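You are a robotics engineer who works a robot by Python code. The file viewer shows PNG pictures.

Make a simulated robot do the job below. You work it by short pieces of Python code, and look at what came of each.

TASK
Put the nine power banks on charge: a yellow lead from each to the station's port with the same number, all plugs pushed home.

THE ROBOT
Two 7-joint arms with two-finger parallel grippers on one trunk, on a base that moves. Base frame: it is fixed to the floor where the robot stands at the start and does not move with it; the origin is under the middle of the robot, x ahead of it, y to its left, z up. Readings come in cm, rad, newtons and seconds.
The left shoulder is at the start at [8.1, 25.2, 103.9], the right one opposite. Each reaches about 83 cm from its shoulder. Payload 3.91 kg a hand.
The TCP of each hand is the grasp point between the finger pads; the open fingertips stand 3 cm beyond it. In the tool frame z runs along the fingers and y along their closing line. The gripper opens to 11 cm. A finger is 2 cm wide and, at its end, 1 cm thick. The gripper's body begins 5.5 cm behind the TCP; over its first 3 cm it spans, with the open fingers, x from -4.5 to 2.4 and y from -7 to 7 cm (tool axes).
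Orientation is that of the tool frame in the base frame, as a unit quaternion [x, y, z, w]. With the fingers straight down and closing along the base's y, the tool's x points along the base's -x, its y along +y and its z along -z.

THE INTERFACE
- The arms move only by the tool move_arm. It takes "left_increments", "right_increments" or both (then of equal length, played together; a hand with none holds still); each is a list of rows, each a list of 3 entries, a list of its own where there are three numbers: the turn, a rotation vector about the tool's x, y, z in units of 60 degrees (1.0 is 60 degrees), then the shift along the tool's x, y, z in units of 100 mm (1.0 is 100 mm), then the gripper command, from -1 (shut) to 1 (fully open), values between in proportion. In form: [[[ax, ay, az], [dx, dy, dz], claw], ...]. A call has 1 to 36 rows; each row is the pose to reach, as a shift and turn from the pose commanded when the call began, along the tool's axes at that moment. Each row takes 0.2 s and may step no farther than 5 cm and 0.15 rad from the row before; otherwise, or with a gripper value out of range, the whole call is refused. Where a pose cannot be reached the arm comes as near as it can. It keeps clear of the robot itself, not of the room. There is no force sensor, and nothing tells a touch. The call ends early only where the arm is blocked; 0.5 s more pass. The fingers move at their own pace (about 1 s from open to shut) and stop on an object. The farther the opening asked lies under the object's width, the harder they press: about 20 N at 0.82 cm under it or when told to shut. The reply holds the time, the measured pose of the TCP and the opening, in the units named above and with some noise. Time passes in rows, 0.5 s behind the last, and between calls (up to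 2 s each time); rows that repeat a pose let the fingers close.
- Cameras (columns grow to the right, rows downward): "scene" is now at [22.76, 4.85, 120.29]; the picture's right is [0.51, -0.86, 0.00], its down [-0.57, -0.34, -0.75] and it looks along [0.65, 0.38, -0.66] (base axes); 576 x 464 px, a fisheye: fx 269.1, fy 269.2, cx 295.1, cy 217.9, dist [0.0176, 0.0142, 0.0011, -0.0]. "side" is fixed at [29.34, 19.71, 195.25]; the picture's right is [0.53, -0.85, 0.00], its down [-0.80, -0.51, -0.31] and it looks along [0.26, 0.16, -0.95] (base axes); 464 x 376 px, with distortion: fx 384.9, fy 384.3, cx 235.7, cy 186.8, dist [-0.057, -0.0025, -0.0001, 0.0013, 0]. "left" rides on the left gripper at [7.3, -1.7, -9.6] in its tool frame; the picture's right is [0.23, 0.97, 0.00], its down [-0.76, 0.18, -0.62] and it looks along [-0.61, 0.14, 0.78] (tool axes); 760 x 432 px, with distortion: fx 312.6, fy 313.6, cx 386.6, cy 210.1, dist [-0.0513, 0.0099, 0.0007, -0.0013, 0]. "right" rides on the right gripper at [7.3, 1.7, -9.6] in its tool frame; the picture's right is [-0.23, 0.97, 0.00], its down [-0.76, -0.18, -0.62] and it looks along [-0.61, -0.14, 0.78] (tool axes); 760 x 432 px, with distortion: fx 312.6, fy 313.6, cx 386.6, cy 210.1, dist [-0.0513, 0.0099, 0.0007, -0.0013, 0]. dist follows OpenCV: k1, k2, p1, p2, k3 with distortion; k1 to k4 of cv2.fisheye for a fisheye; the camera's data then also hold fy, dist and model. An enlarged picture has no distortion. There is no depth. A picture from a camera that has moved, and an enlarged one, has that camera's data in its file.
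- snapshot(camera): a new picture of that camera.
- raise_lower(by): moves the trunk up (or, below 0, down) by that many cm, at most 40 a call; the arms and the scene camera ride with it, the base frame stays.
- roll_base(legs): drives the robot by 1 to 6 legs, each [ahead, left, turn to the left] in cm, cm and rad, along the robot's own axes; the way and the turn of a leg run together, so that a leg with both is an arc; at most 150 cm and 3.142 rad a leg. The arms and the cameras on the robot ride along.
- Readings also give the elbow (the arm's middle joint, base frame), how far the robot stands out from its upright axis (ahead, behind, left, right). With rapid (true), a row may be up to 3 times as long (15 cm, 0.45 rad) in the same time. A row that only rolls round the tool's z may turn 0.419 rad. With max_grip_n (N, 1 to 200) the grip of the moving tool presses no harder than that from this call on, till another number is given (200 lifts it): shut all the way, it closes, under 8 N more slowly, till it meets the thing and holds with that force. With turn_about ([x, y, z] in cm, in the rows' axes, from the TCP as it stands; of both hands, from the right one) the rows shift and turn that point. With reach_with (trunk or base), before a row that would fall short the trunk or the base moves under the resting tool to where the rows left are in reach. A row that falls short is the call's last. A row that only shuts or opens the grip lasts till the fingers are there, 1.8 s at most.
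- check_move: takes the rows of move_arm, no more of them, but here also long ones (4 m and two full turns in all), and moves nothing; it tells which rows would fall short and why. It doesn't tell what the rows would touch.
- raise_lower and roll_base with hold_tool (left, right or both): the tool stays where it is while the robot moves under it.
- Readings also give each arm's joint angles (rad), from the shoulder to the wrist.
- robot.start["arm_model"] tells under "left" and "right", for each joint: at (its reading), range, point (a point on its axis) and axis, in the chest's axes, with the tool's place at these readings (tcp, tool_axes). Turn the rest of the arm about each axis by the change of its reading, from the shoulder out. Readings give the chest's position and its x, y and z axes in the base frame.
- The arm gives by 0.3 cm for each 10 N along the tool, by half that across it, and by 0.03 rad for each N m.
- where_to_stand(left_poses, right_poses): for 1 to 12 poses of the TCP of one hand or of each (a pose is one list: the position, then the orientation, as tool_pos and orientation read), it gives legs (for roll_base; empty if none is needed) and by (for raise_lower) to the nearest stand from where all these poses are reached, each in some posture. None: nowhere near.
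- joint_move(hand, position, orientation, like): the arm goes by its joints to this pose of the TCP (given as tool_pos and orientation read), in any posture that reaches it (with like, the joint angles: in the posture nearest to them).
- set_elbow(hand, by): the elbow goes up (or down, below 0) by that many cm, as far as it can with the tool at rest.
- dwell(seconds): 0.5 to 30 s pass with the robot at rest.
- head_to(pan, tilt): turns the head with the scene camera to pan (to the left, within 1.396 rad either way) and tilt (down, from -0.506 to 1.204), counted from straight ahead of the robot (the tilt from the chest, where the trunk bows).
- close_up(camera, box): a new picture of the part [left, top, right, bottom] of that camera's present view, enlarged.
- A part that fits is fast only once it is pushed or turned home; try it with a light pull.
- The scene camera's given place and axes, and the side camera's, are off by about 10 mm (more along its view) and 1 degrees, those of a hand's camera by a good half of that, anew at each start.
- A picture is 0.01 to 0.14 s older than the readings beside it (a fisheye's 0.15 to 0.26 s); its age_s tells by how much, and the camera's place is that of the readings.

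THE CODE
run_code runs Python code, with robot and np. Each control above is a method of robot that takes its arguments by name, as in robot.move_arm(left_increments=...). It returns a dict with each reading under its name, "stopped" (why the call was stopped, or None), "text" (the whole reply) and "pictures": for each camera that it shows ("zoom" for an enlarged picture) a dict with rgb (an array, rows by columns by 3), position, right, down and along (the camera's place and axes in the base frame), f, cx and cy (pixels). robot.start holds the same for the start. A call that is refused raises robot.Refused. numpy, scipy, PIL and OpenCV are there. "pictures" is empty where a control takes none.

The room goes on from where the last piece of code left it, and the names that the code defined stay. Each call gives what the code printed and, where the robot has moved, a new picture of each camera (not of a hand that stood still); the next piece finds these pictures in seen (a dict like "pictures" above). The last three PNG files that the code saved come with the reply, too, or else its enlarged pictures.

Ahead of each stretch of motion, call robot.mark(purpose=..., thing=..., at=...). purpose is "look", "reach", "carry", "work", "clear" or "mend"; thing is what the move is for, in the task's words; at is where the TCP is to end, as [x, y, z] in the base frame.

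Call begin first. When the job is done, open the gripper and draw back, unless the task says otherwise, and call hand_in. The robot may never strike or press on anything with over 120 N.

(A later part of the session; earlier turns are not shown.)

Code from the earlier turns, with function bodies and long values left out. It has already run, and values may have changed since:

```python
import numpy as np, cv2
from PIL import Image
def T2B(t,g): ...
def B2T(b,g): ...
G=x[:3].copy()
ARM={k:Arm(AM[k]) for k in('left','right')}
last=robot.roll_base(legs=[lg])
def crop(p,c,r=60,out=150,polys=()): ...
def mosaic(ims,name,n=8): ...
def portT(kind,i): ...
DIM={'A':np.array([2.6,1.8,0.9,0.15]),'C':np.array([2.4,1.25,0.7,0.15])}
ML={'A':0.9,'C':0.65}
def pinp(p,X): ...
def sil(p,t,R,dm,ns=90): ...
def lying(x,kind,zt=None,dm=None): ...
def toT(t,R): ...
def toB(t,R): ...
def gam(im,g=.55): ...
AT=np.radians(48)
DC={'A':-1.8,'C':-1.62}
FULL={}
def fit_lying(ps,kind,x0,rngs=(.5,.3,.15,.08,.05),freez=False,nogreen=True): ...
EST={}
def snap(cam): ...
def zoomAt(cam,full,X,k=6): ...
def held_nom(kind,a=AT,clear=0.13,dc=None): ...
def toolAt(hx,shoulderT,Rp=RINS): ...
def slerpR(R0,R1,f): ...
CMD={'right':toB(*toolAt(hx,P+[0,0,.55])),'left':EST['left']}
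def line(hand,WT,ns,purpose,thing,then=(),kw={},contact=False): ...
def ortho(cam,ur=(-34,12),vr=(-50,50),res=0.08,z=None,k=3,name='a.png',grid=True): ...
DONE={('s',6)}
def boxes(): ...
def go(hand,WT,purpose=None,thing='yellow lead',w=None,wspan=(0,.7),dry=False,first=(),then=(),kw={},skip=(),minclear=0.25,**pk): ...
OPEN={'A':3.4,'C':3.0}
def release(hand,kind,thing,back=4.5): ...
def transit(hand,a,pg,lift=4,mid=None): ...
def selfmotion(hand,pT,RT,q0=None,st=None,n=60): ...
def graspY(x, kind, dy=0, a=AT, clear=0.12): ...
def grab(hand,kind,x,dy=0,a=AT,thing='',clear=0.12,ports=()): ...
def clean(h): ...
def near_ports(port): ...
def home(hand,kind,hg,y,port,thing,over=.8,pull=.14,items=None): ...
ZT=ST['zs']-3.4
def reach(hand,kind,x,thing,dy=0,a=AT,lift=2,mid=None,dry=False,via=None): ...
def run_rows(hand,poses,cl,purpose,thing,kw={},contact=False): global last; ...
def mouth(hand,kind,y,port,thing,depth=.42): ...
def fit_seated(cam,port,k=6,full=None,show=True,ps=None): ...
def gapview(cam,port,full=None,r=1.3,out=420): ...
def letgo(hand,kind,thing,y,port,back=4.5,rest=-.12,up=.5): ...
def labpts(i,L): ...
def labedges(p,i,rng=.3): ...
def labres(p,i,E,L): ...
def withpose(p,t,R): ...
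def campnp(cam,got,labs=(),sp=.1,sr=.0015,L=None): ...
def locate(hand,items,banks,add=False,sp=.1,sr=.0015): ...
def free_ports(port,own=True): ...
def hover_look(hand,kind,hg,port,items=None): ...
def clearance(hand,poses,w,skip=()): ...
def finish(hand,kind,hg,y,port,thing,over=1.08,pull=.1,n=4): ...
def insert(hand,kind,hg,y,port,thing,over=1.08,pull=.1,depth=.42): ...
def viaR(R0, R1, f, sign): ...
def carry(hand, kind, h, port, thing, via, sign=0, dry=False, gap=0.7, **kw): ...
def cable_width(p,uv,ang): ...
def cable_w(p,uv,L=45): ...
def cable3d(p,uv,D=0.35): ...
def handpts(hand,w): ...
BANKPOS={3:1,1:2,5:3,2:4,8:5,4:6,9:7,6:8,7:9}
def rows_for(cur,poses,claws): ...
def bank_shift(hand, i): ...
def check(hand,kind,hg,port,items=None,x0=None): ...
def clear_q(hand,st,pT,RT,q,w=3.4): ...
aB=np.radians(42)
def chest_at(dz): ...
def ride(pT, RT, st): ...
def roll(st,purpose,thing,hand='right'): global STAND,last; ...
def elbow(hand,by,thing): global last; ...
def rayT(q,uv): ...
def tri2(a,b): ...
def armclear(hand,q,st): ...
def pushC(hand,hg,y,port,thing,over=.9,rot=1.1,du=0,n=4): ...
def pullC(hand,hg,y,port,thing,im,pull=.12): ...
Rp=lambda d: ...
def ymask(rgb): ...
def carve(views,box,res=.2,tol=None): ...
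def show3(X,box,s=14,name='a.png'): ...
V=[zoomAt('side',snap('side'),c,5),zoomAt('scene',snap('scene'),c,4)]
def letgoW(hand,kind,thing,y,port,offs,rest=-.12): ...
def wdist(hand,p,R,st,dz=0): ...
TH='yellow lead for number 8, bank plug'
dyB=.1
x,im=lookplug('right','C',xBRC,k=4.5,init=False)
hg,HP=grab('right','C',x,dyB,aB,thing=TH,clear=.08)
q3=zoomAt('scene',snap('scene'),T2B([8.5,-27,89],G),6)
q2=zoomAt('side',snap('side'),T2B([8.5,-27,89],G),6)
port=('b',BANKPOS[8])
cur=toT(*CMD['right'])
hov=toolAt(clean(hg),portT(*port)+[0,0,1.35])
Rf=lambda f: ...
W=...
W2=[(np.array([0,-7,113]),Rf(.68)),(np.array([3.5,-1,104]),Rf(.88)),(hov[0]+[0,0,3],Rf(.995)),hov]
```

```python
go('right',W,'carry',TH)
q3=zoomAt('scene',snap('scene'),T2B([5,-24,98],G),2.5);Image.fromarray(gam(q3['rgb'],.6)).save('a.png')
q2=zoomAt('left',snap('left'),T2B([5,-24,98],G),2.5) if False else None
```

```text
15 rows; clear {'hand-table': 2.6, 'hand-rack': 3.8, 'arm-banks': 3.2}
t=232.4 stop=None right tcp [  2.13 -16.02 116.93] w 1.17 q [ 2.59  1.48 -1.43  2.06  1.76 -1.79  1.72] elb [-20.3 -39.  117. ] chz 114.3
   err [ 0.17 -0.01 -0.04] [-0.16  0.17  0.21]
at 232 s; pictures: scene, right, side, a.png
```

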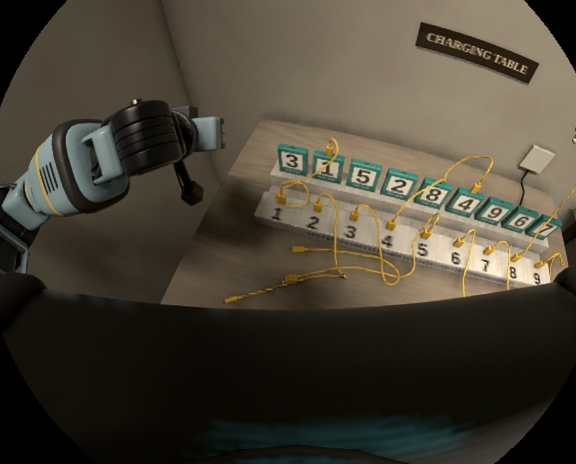

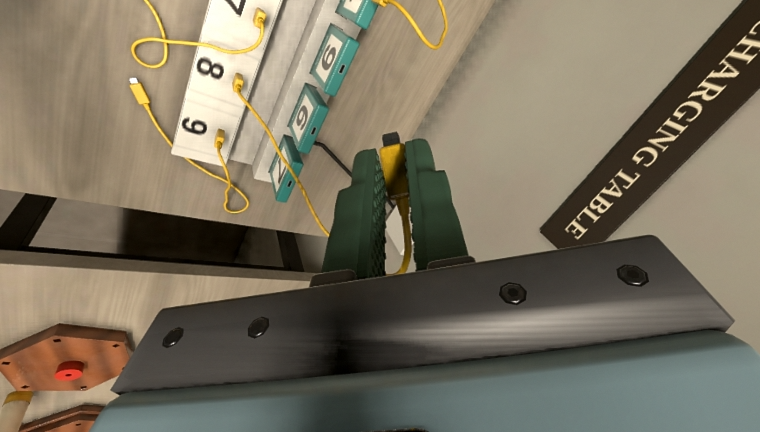

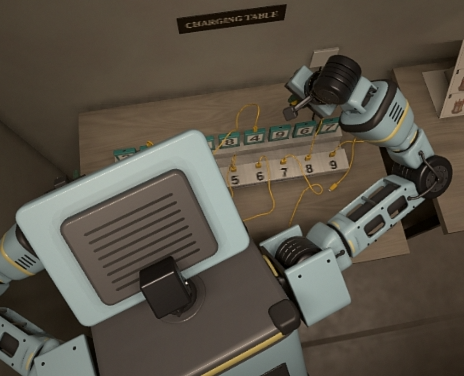

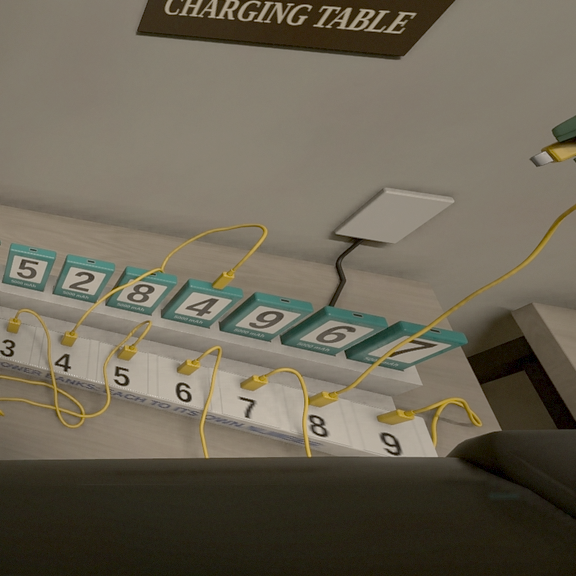

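```python
W2=[(np.array([1,-9,110.5]),Rf(.68)),(np.array([3.5,-2,103]),Rf(.88)),(hov[0]+[0,0,3],Rf(.995)),hov]
go('right',W2,'carry',TH,ease=(1.5,3.5))
y,got=hover_look('right','C',hg,port);print(bank_shift('right',port[1]))
```

```text
11 rows; clear {'hand-banks': 2.8}
t=235.1 stop=None right tcp [ 5.67  0.07 94.17] w 1.17 q [ 2.12  1.06 -1.92  2.4   0.56 -1.49  1.79] elb [ -8.9 -29.7 114.1] chz 114.32
   err [-0.1   0.05 -0.16] [ 0.24  0.03 -0.21]
loc ['b3', 'b4', 'b7', 'b8'] [(3, 7), (4, 18), (5, 16), (6, 36), (7, 30)] d [0.05 0.07 0.03] [ 0.05  0.03 -0.  ] med 0.24 p90 0.68
C held [ 0.38 -0.02  3.99 42.37  0.28  0.23] sd [0.02 0.   0.02 0.9 ] slip [ 0.02 -0.    0.  ] n 40 med 0.36
shoulder-port [-0.02  0.13  1.22] tip [-0.02  0.13  0.57] dir [ 0.33 -0.02] twist -0.4
[ 0.05 -0.01 -0.02]
at 235 s; pictures: scene, right, side, a.png
```

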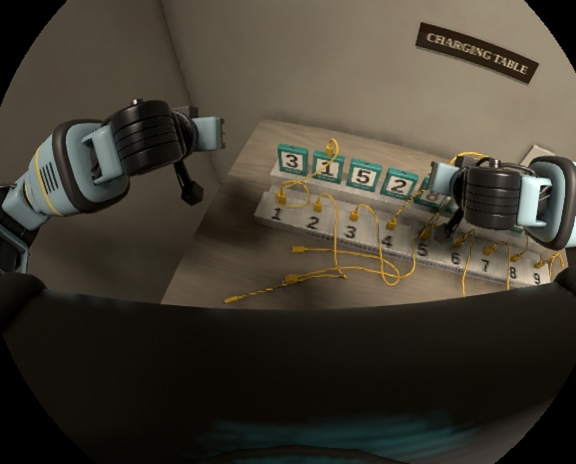

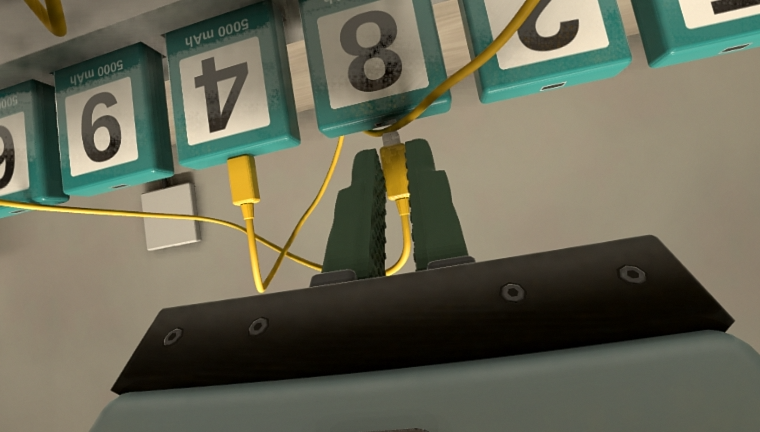

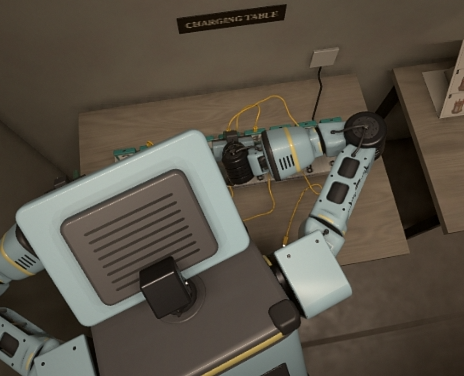

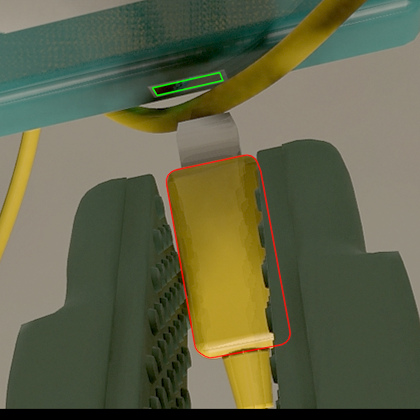

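```python
BIAS=np.array([0.0,0.02,0]);P=portT(*port)+BIAS;CMD['right']=EST['right'];h=clean(y);m=ML['C']
line('right',[toolAt(h,P+[-.05,0,m+.14]),toolAt(h,P+[.25,1.5,m+.14]),toolAt(h,P+[0,0,m+.4])],[2,3,3],'work',TH)
y,got=hover_look('right','C',hg,port);print(bank_shift('right',port[1]))
```

```text
t=237.0 stop=None right tcp [ 5.79  0.03 94.18] w 1.17 q [ 2.12  1.06 -1.91  2.4   0.56 -1.49  1.77] elb [ -8.8 -30.1 113.9] chz 114.32
   err [ 0.01 -0.05  0.12] [-0.18 -0.11  0.18]
loc ['b3', 'b4', 'b7', 'b8'] [(3, 8), (4, 18), (5, 13), (6, 36), (7, 31)] d [-0.02  0.01  0.03] [-0.01 -0.02 -0.01] med 0.26 p90 0.63
C held [ 0.39 -0.02  3.99 42.33  0.25  0.25] sd [0.02 0.   0.02 0.9 ] slip [ 0.02 -0.01  0.  ] n 40 med 0.31
shoulder-port [-0.01 -0.01  1.18] tip [-0.01 -0.02  0.53] dir [ 0.05 -0.41] twist -0.1
[ 0.05 -0.01 -0.01]
at 237 s; pictures: scene, side, a.png
```

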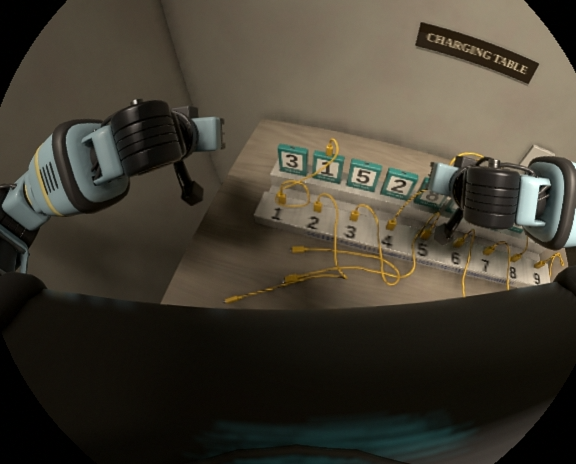

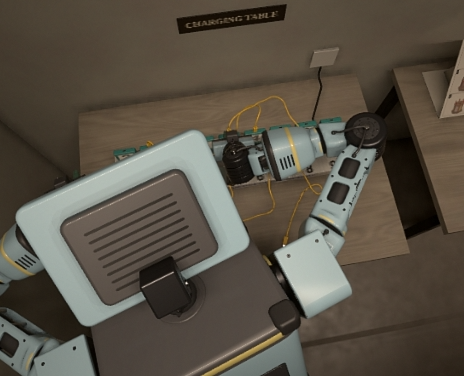

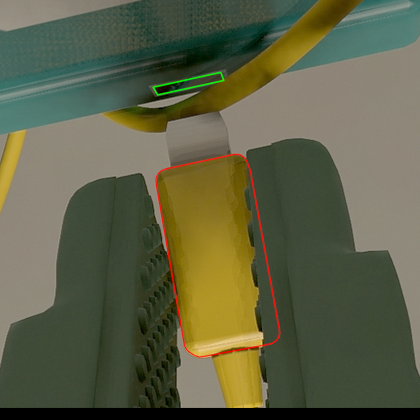

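```python
def topview(q,P,h=.17,ur=(-2.5,2.5),vr=(-4.5,5),s=70,foot=(.33,.6)):
    U,Vv=np.meshgrid(np.arange(ur[1],ur[0],-1/s),np.arange(vr[1],vr[0],-1/s),indexing='ij');uv=pinp(q,T2B(P+np.c_[U.ravel(),Vv.ravel(),np.full(U.size,h)],G))
    im=np.ascontiguousarray(gam(cv2.remap(q['rgb'],uv[:,0].reshape(U.shape).astype(np.float32),uv[:,1].reshape(U.shape).astype(np.float32),cv2.INTER_LINEAR),.6))
    f=lambda u,v:(int((vr[1]-v)*s),int((ur[1]-u)*s))
    cv2.rectangle(im,f(foot[0],foot[1]),f(-foot[0],-foot[1]),(255,0,0),1);cv2.rectangle(im,f(.8,3.4),f(-.8,-3.4),(0,0,255),1);return im
P0=portT(*port);qh=zoomAt('right',FULL['right'],T2B(P0+[0,.5,0],G),2.6)
ims=[topview(qh,P0),topview(V[0],P0),topview(q3,P0),topview(V[1],P0)]
Image.fromarray(np.vstack([np.hstack(ims[:2]),np.hstack(ims[2:])])).save('a.png')
```

```text
at 237 s; pictures: a.png
```

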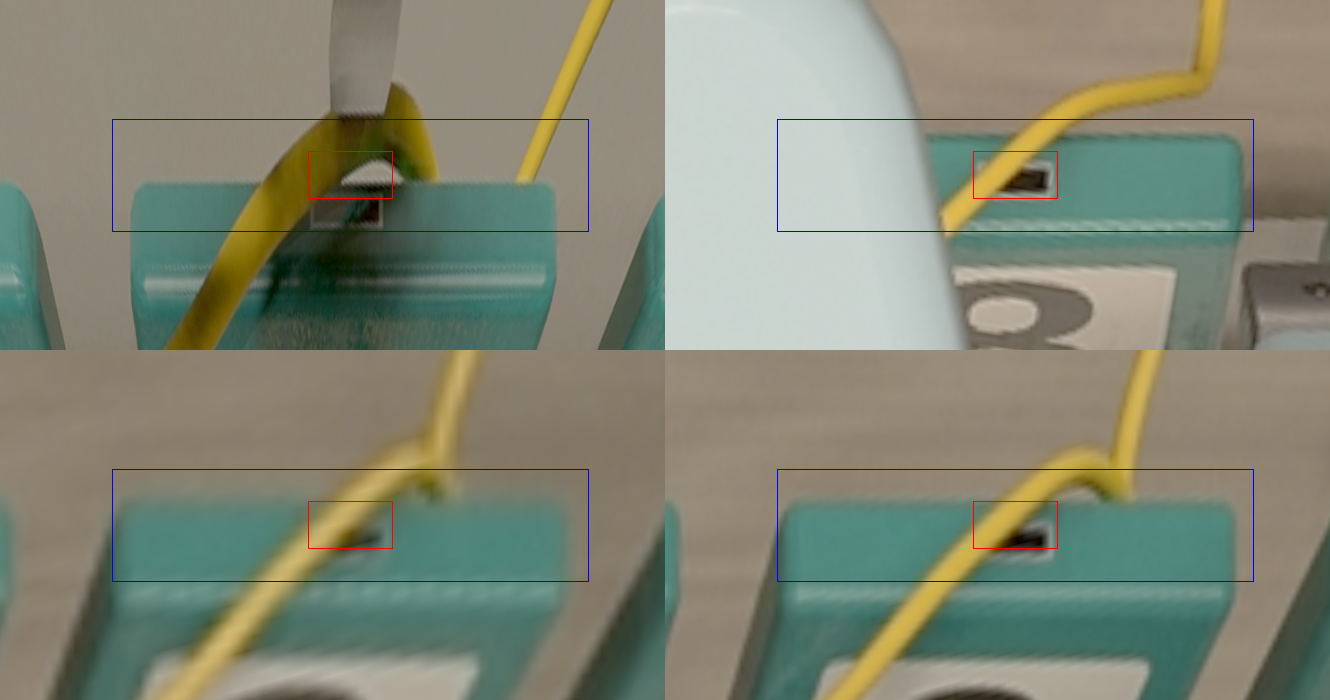

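```python
CMD['right']=EST['right'];h=clean(y)
line('right',[toolAt(h,P+[-.15,-1.0,m+.65]),toolAt(h,P+[-.15,-1.5,m+.1]),toolAt(h,P+[-.1,-1.2,m+.1]),toolAt(h,P+[.2,3.2,m+.1]),toolAt(h,P+[0,0,m+.22])],[2,2,1,4,4],'mend',TH)
y,got=hover_look('right','C',hg,port);print(bank_shift('right',port[1]))
```

```text
t=240.1 stop=None right tcp [ 5.9   0.26 93.91] w 1.17 q [ 2.12  1.05 -1.92  2.39  0.56 -1.48  1.79] elb [ -8.8 -29.9 113.9] chz 114.31
   err [0.08 0.17 0.02] [-0.16 -0.02  0.25]
loc ['b3', 'b4', 'b7', 'b8'] [(3, 8), (4, 21), (5, 16), (6, 36), (7, 30)] d [-0.01 -0.01 -0.03] [-0.01 -0.03 -0.02] med 0.29 p90 0.67
C held [ 0.38 -0.02  3.99 42.38  0.24  0.21] sd [0.02 0.   0.02 0.9 ] slip [ 0.02 -0.01  0.  ] n 40 med 0.36
shoulder-port [0.06 0.15 0.86] tip [0.06 0.14 0.21] dir [ 0.08 -0.41] twist -0.0
[ 0.01 -0.02 -0.01]
at 240 s; pictures: scene, right, side, a.png
```

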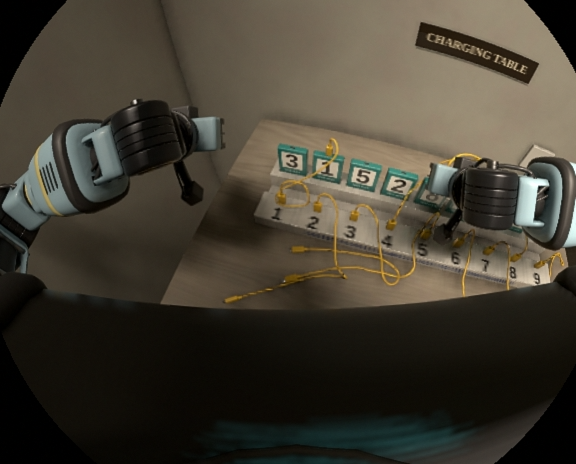

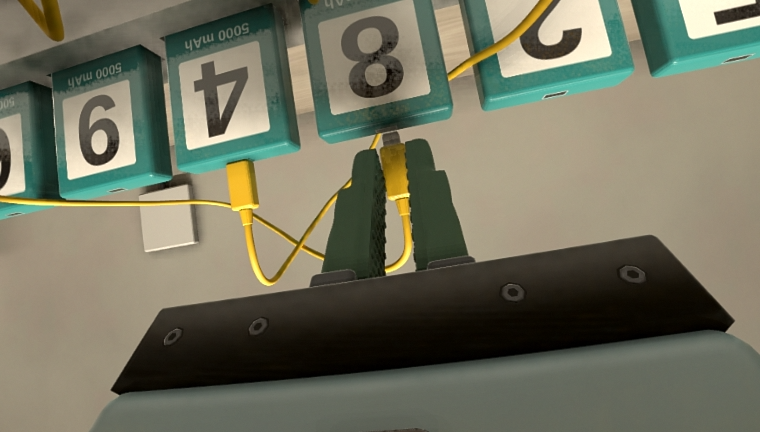

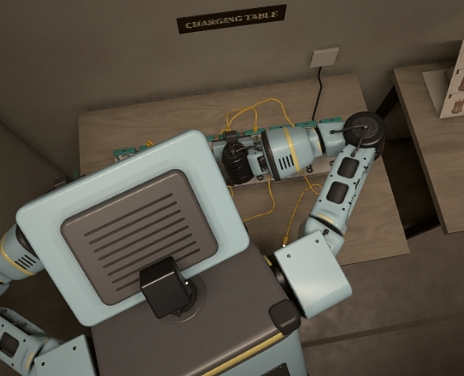

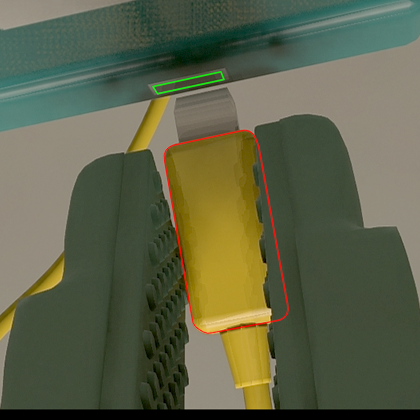

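```python
mouth('right','C',y,port,TH,.32);y2,d=check('right','C',hg,port)
```

```text
t=241.0 stop=None right tcp [ 5.8  -0.02 93.55] w 1.17 q [ 2.11  1.06 -1.93  2.39  0.54 -1.48  1.8 ] elb [ -8.6 -30.3 114. ] chz 114.31
   err [ 0.01 -0.03  0.18] [ 0.24 -0.31 -0.17]
loc ['b3', 'b4', 'b7', 'b8'] [(3, 9), (4, 22), (7, 30)] d [0.02 0.02 0.05] [-0.02 -0.03 -0.02] med 0.26 p90 1.2
bank shift [-0.   -0.03 -0.01]
C held [ 0.38 -0.02  4.   42.84  0.26  0.18] sd [0.02 0.01 0.03 1.4 ] slip [ 0.02 -0.01  0.01] n 40 med 0.34
shoulder-port [0.06 0.03 0.58] tip [ 0.06  0.03 -0.07] dir [ 0.76 -0.07]
at 241 s; pictures: scene, right, side, a.png
```

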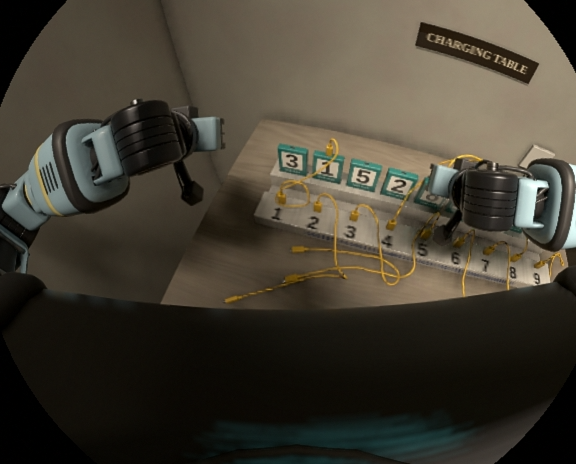

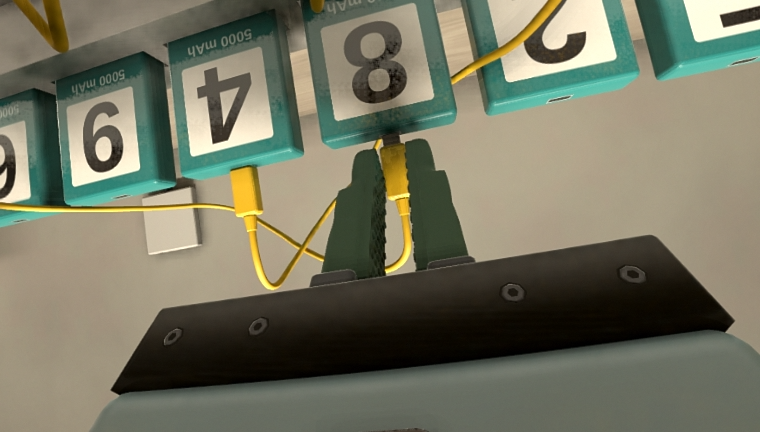

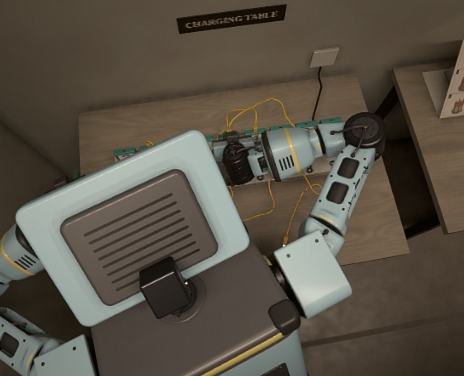

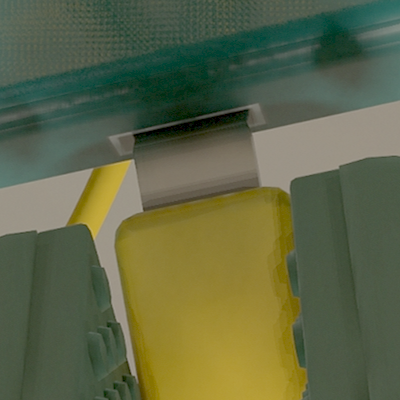

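```python
y4,d4,im4=pushC('right',hg,y,port,TH)
a=np.array(Image.open('a.png'));Image.fromarray(a).save('b.png')
if d4[2]<.06: y3,d=pullC('right',hg,y,port,TH,im4)
```

```text
t=242.0 stop=None right tcp [ 5.62  0.07 92.98] w 1.17 q [ 2.09  1.06 -1.93  2.39  0.52 -1.48  1.8 ] elb [ -8.7 -29.8 113.6] chz 114.4
   err [-0.08 -0.01  0.84] [ 0.2  -1.6  -0.12]
loc ['b3', 'b4', 'b7', 'b8'] [(3, 10), (4, 24), (7, 35)] d [ 0.02 -0.02  0.01] [-0.04  0.1  -0.06] med 0.31 p90 0.85
bank shift [-0.07 -0.02 -0.01]
C held [ 0.26 -0.04  4.07 46.76  0.75  0.31] sd [0.03 0.01 0.04 1.45] slip [-0.02 -0.01 -0.01] n 39 med 0.54
shoulder-port [ 0.18 -0.    0.03] tip [ 0.24 -0.01 -0.62] dir [ 4.77 -0.53]
t=242.9 stop=None right tcp [ 5.7  -0.29 93.38] w 1.17 q [ 2.1   1.07 -1.92  2.39  0.54 -1.47  1.79] elb [ -8.8 -30.2 113.5] chz 114.41
   err [-0.09 -0.34  0.14] [ 0.32  0.34 -0.06]
loc ['b3', 'b4', 'b7', 'b8'] [(3, 8), (4, 22), (7, 36)] d [-0.02  0.07 -0.07] [-0.04 -0.02  0.01] med 0.29 p90 0.8
bank shift [-0.17 -0.24  0.2 ]
C held [ 0.33 -0.03  4.03 43.99  0.34  0.27] sd [0.02 0.01 0.03 1.18] slip [-0.   -0.   -0.01] n 39 med 0.45
shoulder-port [ 0.11  0.   -0.01] tip [ 0.12  0.   -0.66] dir [ 1.26 -0.07]
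at 243 s; pictures: scene, right, side, b.png, a.png
```

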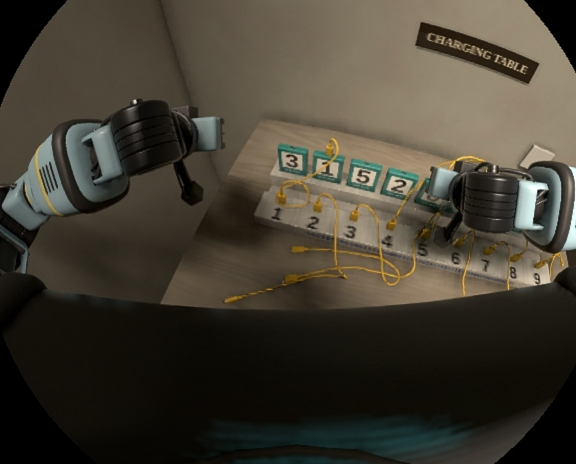

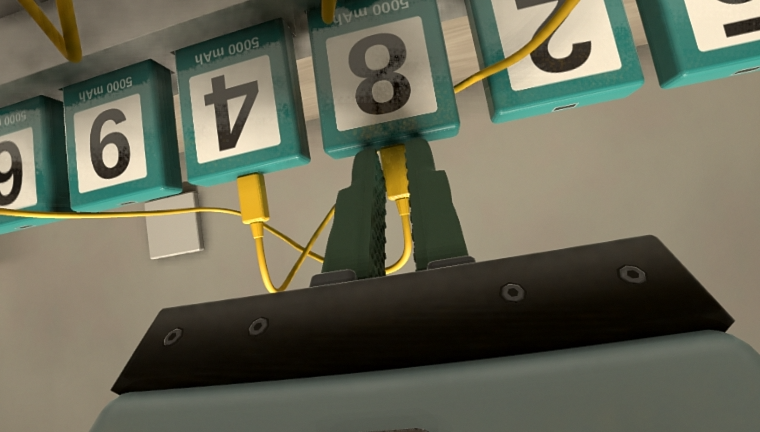

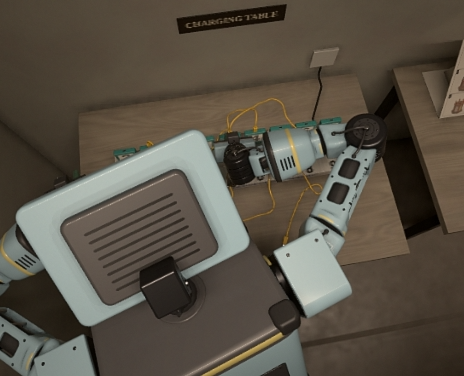

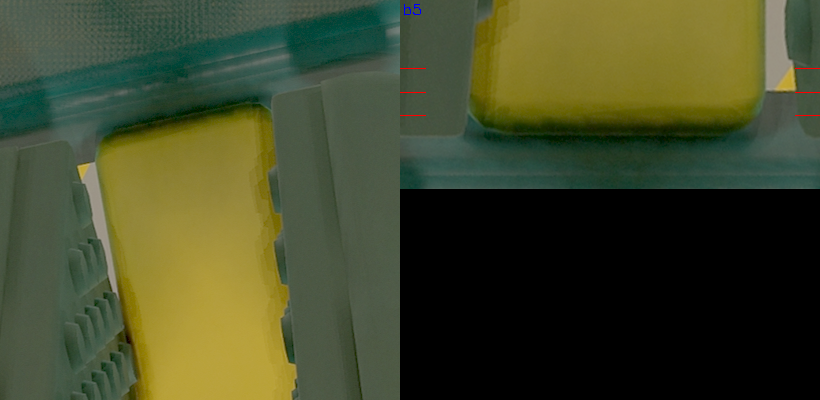

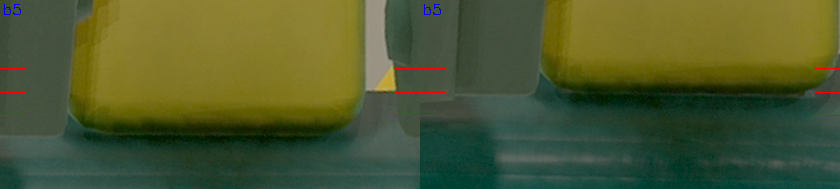

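```python
DONE.add(port)
letgoW('right','C',TH,y,port,[(-.5,0,.6,0),(-1.3,0,1.8,2),(-2.0,0,3.4,6),(-2.6,0,5,11),(-2.9,0,6.3,15)],rest=-.22)
locate('right',[('b',i) for i in(3,4,7,8)],[3,4,7]);print([bank_shift('right',i) for i in (5,6)])
q=zoomAt('right',FULL['right'],T2B(portT('b',5)+[0,0,1],G),4);Image.fromarray(gam(q['rgb'],.7)).save('b.png')
mosaic([gapview('right',port,r=.9),gapview('right',('b',6),r=.9)],'a.png')
```

```text
t=244.9 stop=None right tcp [ 2.78 -0.08 99.18] w 3.02 q [ 2.28  1.1  -1.76  2.39  1.09 -1.52  1.62] elb [ -9.8 -30.9 116.9] chz 114.4
   err [-0.06 -0.14  0.04] [0.34 0.35 0.09]
loc ['b3', 'b4', 'b7', 'b8'] [(3, 17), (4, 28), (7, 13)] d [ 0.08 -0.05  0.07] [ 0.04  0.08 -0.  ] med 0.22 p90 0.64
[array([-0.04, -0.05,  0.04]), array([ 0.04, -0.05, -0.04])]
at 245 s; pictures: scene, right, side, b.png, a.png
```

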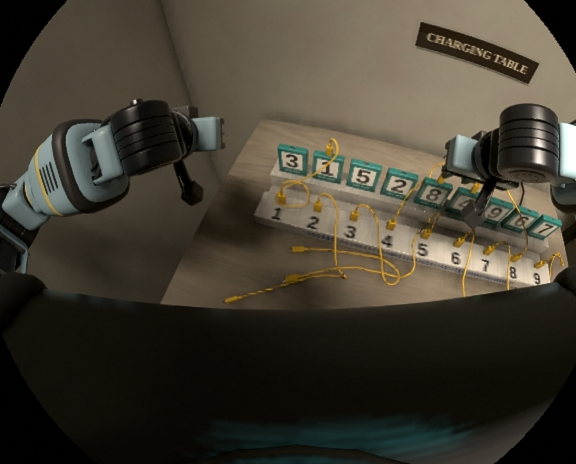

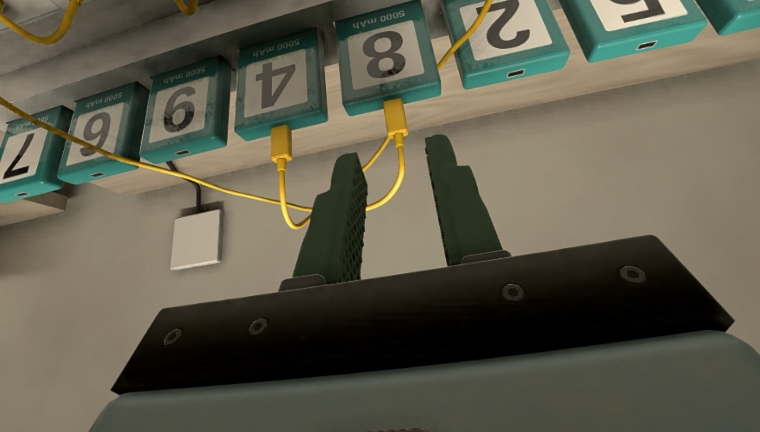

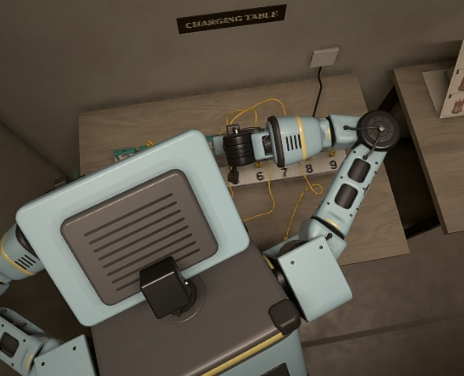

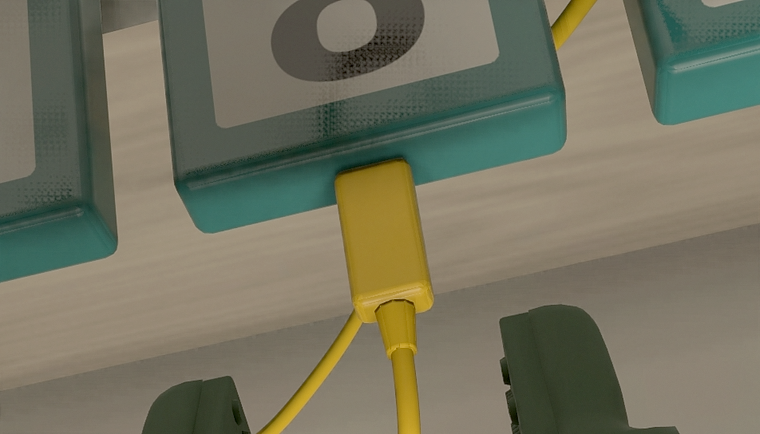

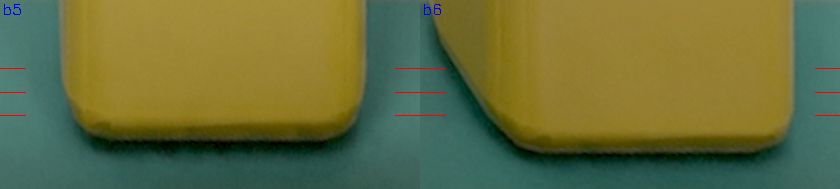

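```python
i1=ortho('scene',(-34,12),(-50,50),0.09,k=3,name=None);i2=ortho('side',(-34,12),(-50,50),0.09,k=3,name=None)
Image.fromarray(np.vstack([i1,i2])).save('a.png');print(np.array(last['left_joint angles']),np.array(last['right_joint angles']),toT(*EST['left']))
```

```text
[ 1.78  0.77 -1.3   2.23  0.63 -1.57  1.34] [ 2.28  1.1  -1.76  2.39  1.09 -1.52  1.62] (array([ -2.6 ,  44.78, 100.43]), array([[-0.62, -0.29,  0.73],
       [-0.19,  0.96,  0.22],
       [-0.76, -0.  , -0.65]]))
at 245 s; pictures: a.png
```

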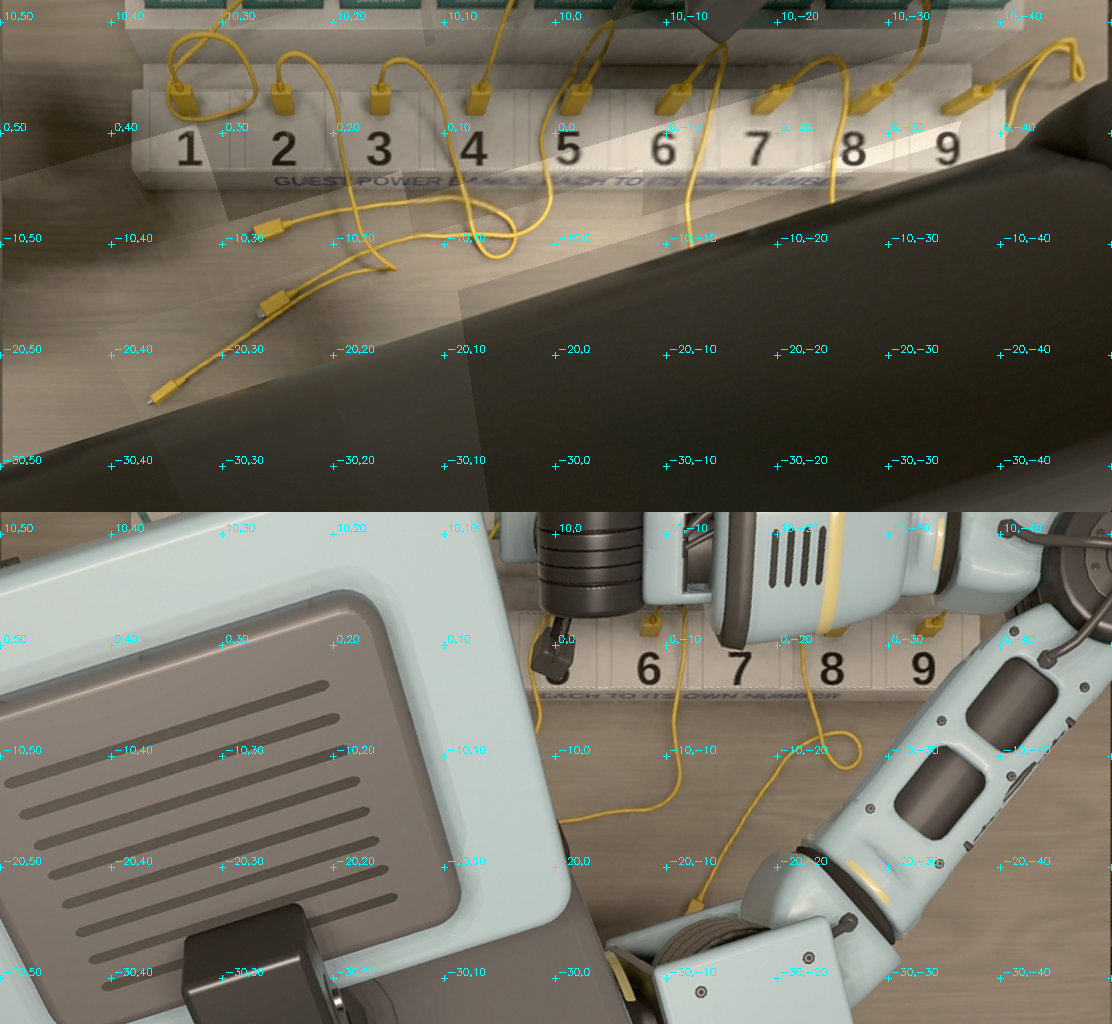

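```python
fs=snap('scene');ims=[]
for c in([-23.3,35,ZT+.3],[-15.5,25.3,ZT+.3],[-8.7,26,ZT+.3]):
    q=zoomAt('scene',fs,T2B(c,G),14);ims.append(cv2.resize(gam(q['rgb'],.6),(400,400)))
mosaic(ims,'a.png')
q=zoomAt('scene',fs,T2B([-9,14,ZT+1],G),4.5);Image.fromarray(gam(q['rgb'],.6)).save('b.png')
```

```text
at 245 s; pictures: a.png, b.png
```

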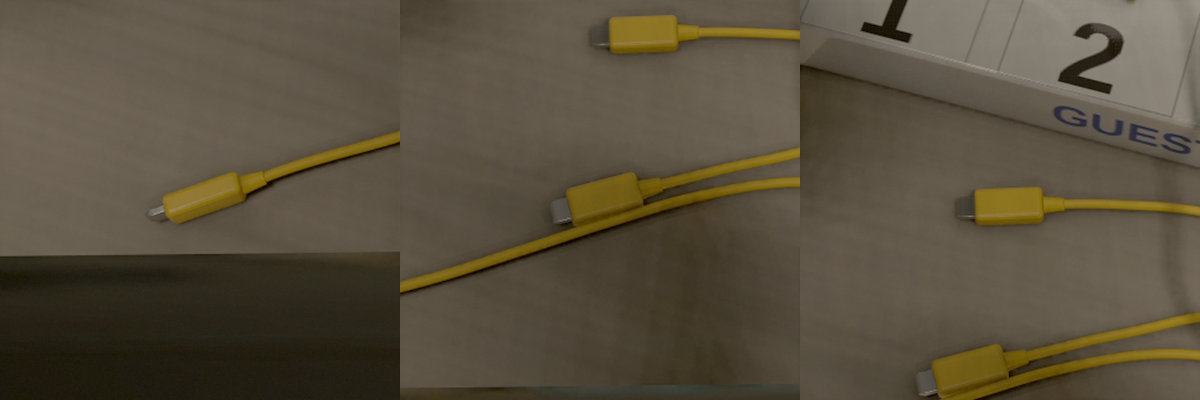

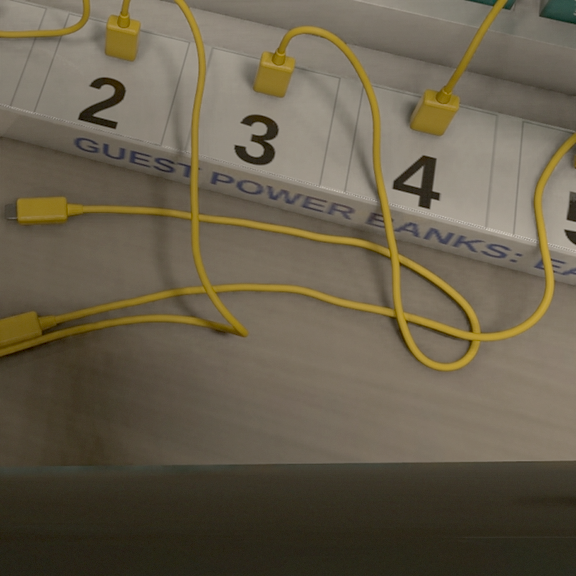

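```python
C2=[-24.0,36.0,2.2];C5=[-16.1,26.4,2.1];C3=[-8.9,27.1,1.78];C6=[-24,14,2.1];C7=[-25.5,-11.5,2.7];C9=[-9.5,-30,1.0]
hn=held_nom('C',AT,.08)
def evalpose(hand,pose,st):
    o=selfmotion(hand,*pose,st=st,n=40)
    if o is None:return 'X'
    L=ARM[hand].lim;mg=np.minimum(o[:,3:]-L[:,0],L[:,1]-o[:,3:]).min(1);ok=(o[:,1]<68)&(o[:,2]>98)
    if not ok.any():return 'low/wall'
    k=np.argmax(np.where(ok,mg,-9));return f'{mg[k]:.2f}(d{wdist(hand,*pose,st):.0f},ez{o[ok,2].min():.0f}-{o[ok,2].max():.0f})'
keys={'g2':graspY(C2,'C'),'g5':graspY(C5,'C'),'g3':graspY(C3,'C'),'g6':graspY(C6,'C'),'b1':toolAt(hn,portT('b',1)+[0,0,2]),'b3':toolAt(hn,portT('b',3)+[0,0,2]),'b4':toolAt(hn,portT('b',4)+[0,0,2])}
for st in[(-58,15,0),(-58,12,.3),(-62,12,0),(-60,22,.3),(-60,25,0)]:
    for hd in('left','right'):print(st,hd,{k:evalpose(hd,p,st) for k,p in keys.items()})
```

```text
(-58, 15, 0) left {'g2': '0.33(d47,ez104-119)', 'g5': '0.26(d57,ez105-115)', 'g3': '0.21(d59,ez105-113)', 'g6': '0.05(d59,ez104-108)', 'b1': '0.78(d46,ez99-129)', 'b3': '0.61(d51,ez98-129)', 'b4': '0.37(d56,ez98-126)'}
(-58, 15, 0) right {'g2': '0.41(d54,ez98-111)', 'g5': '0.64(d53,ez99-111)', 'g3': '0.65(d55,ez98-111)', 'g6': '0.64(d43,ez98-115)', 'b1': '0.01(d62,ez109-113)', 'b3': '0.56(d52,ez98-129)', 'b4': '0.78(d49,ez98-130)'}
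(-58, 12, 0.3) left {'g2': '0.29(d53,ez106-118)', 'g5': 'X', 'g3': 'X', 'g6': 'X', 'b1': '0.64(d53,ez98-127)', 'b3': '0.24(d58,ez98-124)', 'b4': 'X'}
(-58, 12, 0.3) right {'g2': '0.71(d49,ez98-113)', 'g5': '0.85(d48,ez98-113)', 'g3': '0.72(d49,ez98-113)', 'g6': '0.40(d37,ez98-116)', 'b1': '0.42(d57,ez98-125)', 'b3': '0.67(d46,ez98-130)', 'b4': '0.62(d42,ez98-130)'}
(-62, 12, 0) left {'g2': '0.31(d49,ez105-118)', 'g5': '0.24(d59,ez106-113)', 'g3': '0.23(d61,ez104-111)', 'g6': '0.09(d59,ez105-110)', 'b1': '0.91(d50,ez98-127)', 'b3': '0.64(d54,ez98-127)', 'b4': '0.40(d57,ez98-125)'}
(-62, 12, 0) right {'g2': '0.27(d58,ez98-109)', 'g5': '0.49(d58,ez98-109)', 'g3': '0.48(d59,ez98-109)', 'g6': '0.82(d47,ez98-114)', 'b1': 'X', 'b3': '0.41(d57,ez98-125)', 'b4': '0.65(d54,ez98-127)'}
(-60, 22, 0.3) left {'g2': '0.09(d58,ez105-111)', 'g5': 'X', 'g3': 'X', 'g6': 'X', 'b1': '0.36(d57,ez98-125)', 'b3': 'X', 'b4': 'X'}
(-60, 22, 0.3) right {'g2': '0.71(d44,ez98-114)', 'g5': '0.77(d46,ez99-114)', 'g3': '0.83(d47,ez98-113)', 'g6': '0.43(d37,ez98-115)', 'b1': '0.70(d52,ez98-128)', 'b3': '0.67(d43,ez99-129)', 'b4': '0.57(d41,ez99-126)'}
(-60, 25, 0) left {'g2': '0.32(d53,ez104-117)', 'g5': 'X', 'g3': 'X', 'g6': 'X', 'b1': '0.75(d51,ez98-129)', 'b3': '0.27(d59,ez99-124)', 'b4': 'X'}
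(-60, 25, 0) right {'g2': '0.69(d50,ez98-113)', 'g5': '0.87(d52,ez98-113)', 'g3': '0.86(d54,ez98-111)', 'g6': '0.67(d44,ez99-116)', 'b1': '0.35(d57,ez98-125)', 'b3': '0.81(d50,ez98-129)', 'b4': '0.87(d48,ez99-129)'}
at 245 s; pictures: none, as the robot has not moved
```

```python
print(B2T(np.array(last['left_elbow']),G) if 'left_elbow' in last else [k for k in last if 'elbow' in k])
keys.update({'g7':graspY(C7,'C'),'g9':graspY(C9,'C'),'b7':toolAt(hn,portT('b',7)+[0,0,2]),'b8':toolAt(hn,portT('b',8)+[0,0,2]),'b9':toolAt(hn,portT('b',9)+[0,0,2])})
def ckpose(hand,pose,st):
    p,R=ride(*pose,st);cur=toT(*CMD[hand]);mid=((cur[0]+p)/2+[0,0,4],slerpR(cur[1],R,.5))
    t=robot.check_move(**{hand+'_increments':rows_for(CMD[hand],[toB(*mid),toB(p+[0,0,4],R),toB(p,R)],[0,0,0])})['text'];return 'ok' if 'every row is in reach' in t else t[:260]
for st in[(-59,14,.304),(-61,12,.304),(-62,14,.25)]:
    print(st)
    for k,p in keys.items():print('  ',k,evalpose('right',p,st),ckpose('right',p,st))
```

```text
[[-32.38  66.59 107.44]]
(-59, 14, 0.304)
   g2 0.77(d48,ez99-113) ok
   g5 0.84(d47,ez98-113) ok
   g3 0.78(d49,ez98-113) ok
   g6 0.42(d37,ez98-116) ok
   b1 0.49(d56,ez98-126) ok
   b3 0.68(d46,ez98-130) ok
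   b4 0.62(d42,ez99-129) ok
   g7 0.62(d43,ez100-114) ok
   g9 0.28(d50,ez98-113) ok
   b7 0.53(d40,ez101-118) ok
   b8 0.63(d43,ez113-115) ok
   b9 0.79(d46,ez109-123) ok
(-61, 12, 0.304)
   g2 0.71(d51,ez98-112) ok
   g5 0.96(d50,ez99-113) ok
   g3 0.83(d51,ez99-112) ok
   g6 0.50(d39,ez98-116) ok
   b1 0.39(d59,ez99-123) ok
   b3 0.71(d49,ez98-129) ok
   b4 0.73(d45,ez98-129) ok
   g7 0.63(d44,ez98-114) ok
   g9 0.26(d49,ez99-114) ok
   b7 0.60(d42,ez98-120) ok
   b8 0.68(d44,ez105-116) ok
   b9 0.82(d47,ez112-117) ok
(-62, 14, 0.25)
   g2 0.69(d51,ez98-112) ok
   g5 0.93(d51,ez99-112) ok
   g3 0.87(d52,ez98-111) ok
   g6 0.56(d41,ez99-116) ok
   b1 0.36(d60,ez99-122) ok
   b3 0.74(d50,ez98-128) ok
   b4 0.76(d47,ez98-128) ok
   g7 0.57(d46,ez98-115) ok
   g9 0.17(d52,ez109-113) ok
   b7 0.70(d44,ez98-121) ok
   b8 0.79(d46,ez100-118) ok
   b9 0.94(d49,ez105-116) ok
at 245 s; pictures: scene, side
```

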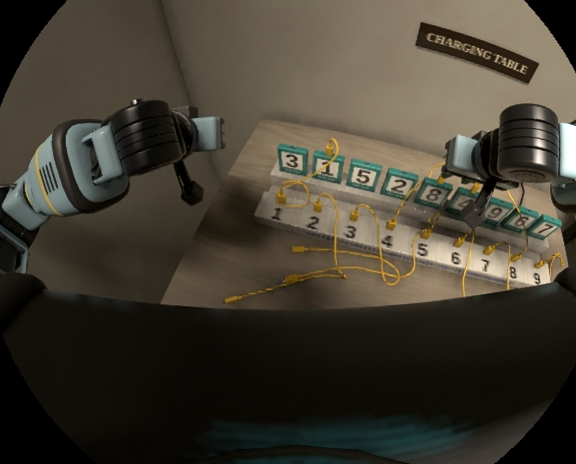

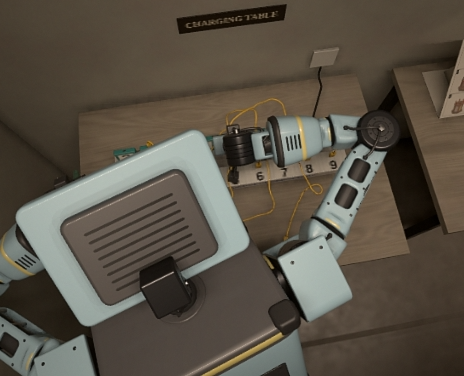

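```python
TH='yellow lead for number 2, bank plug';STG=(-59.6,12.9,.304)
roll(STG,'reach',TH)
i1=ortho('scene',(-34,12),(-50,50),0.09,k=3,name='a.png')
print(DIM)
```

```text
roll [-10.63   3.69  -0.  ] -> [-60.44  13.24   0.31] None t 246.5
t=246.5 stop=None right tcp [-8.68  0.05 99.3 ] w 3.02 q [ 2.28  1.1  -1.76  2.39  1.09 -1.52  1.62] elb [-21.2 -30.7 117.2] chz 114.46
{'A': array([2.79, 1.71, 0.88, 0.18]), 'C': array([2.56, 1.27, 0.78, 0.16])}
at 247 s; pictures: scene, right, left, side, a.png
```

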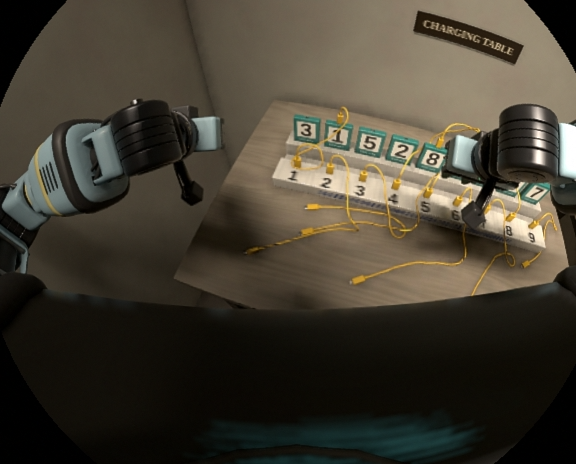

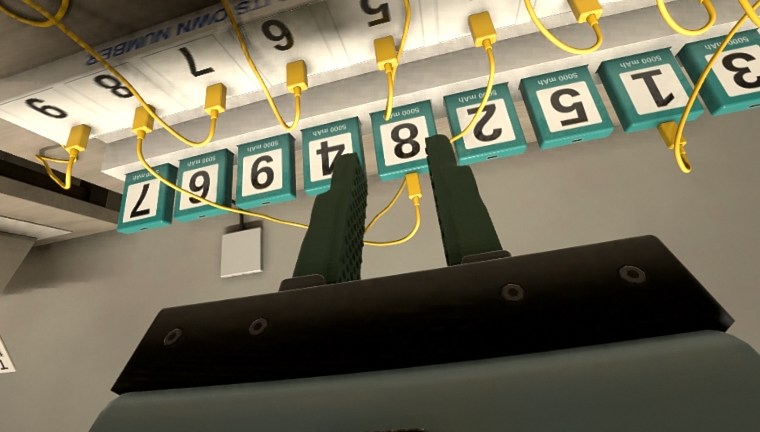

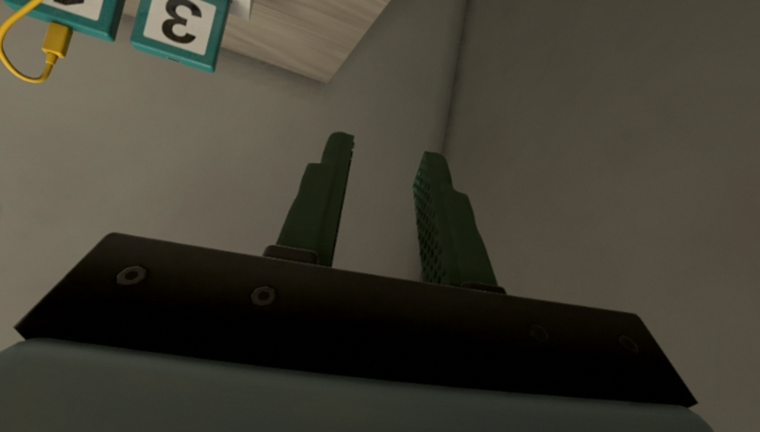

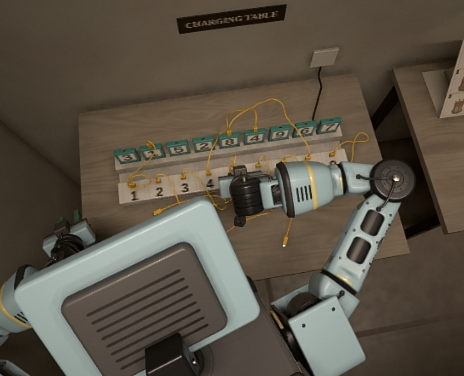

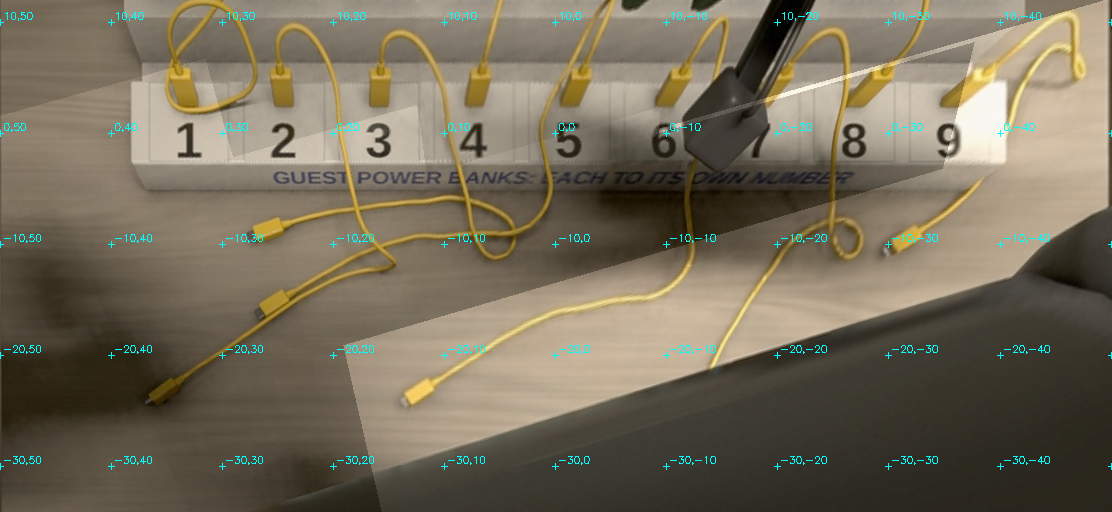

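```python
DIM['E']=np.array([2.56,.78,1.27,.16]);ML['E']=ML['C'];DC['E']=DC['C'];OPEN['E']=3.0
def lookE(cam,guess,k):
    full=snap(cam);t,R=lying(guess,'E');p=zoomAt(cam,full,t+R@[-1.1,0,0],k);x=fit_lying([p],'E',np.array(guess,float),(.4,.25,.12,.08,.05));t,R=lying(x,'E')
    return x[:3],gam(crop(p,pinp(p,t+R@[-1.1,0,0])[0],150,300,[(sil(p,t,R,DIM['E'],120)[2],(255,0,0))]),.7)
x2,im=lookE('scene',C2,10);mosaic([im],'a.png')
reach('right','C',x2,TH,lift=0,mid=(-15,17,95),dry=True)
```

```text
E fit [-24.144  36.135   2.196   0.   ] n 61 med 0.16
15 rows; clear {}
every row is in reach
[-10.6   5.4  97.9] True [ 2.23  0.93 -1.71  2.27  1.32 -1.49  1.82] elb [-18. -26. 117.] wr [-17.   5. 116.]
[-14.3  15.3  95.4] True [ 2.09  0.72 -1.62  2.04  1.62 -1.32  2.08] elb [-15. -20. 115.] wr [-14.  11. 114.]
[-18.5  25.7  90.3] True [ 1.85  0.53 -1.57  1.83  1.76 -1.05  2.25] elb [-14. -14. 108.] wr [-12.  17. 106.]
[-21.4  32.3  84.7] True [ 1.65  0.39 -1.55  1.66  1.81 -0.84  2.27] elb [-15. -10. 101.] wr [-13.  21.  97.]
at 247 s; pictures: scene, side, a.png
```

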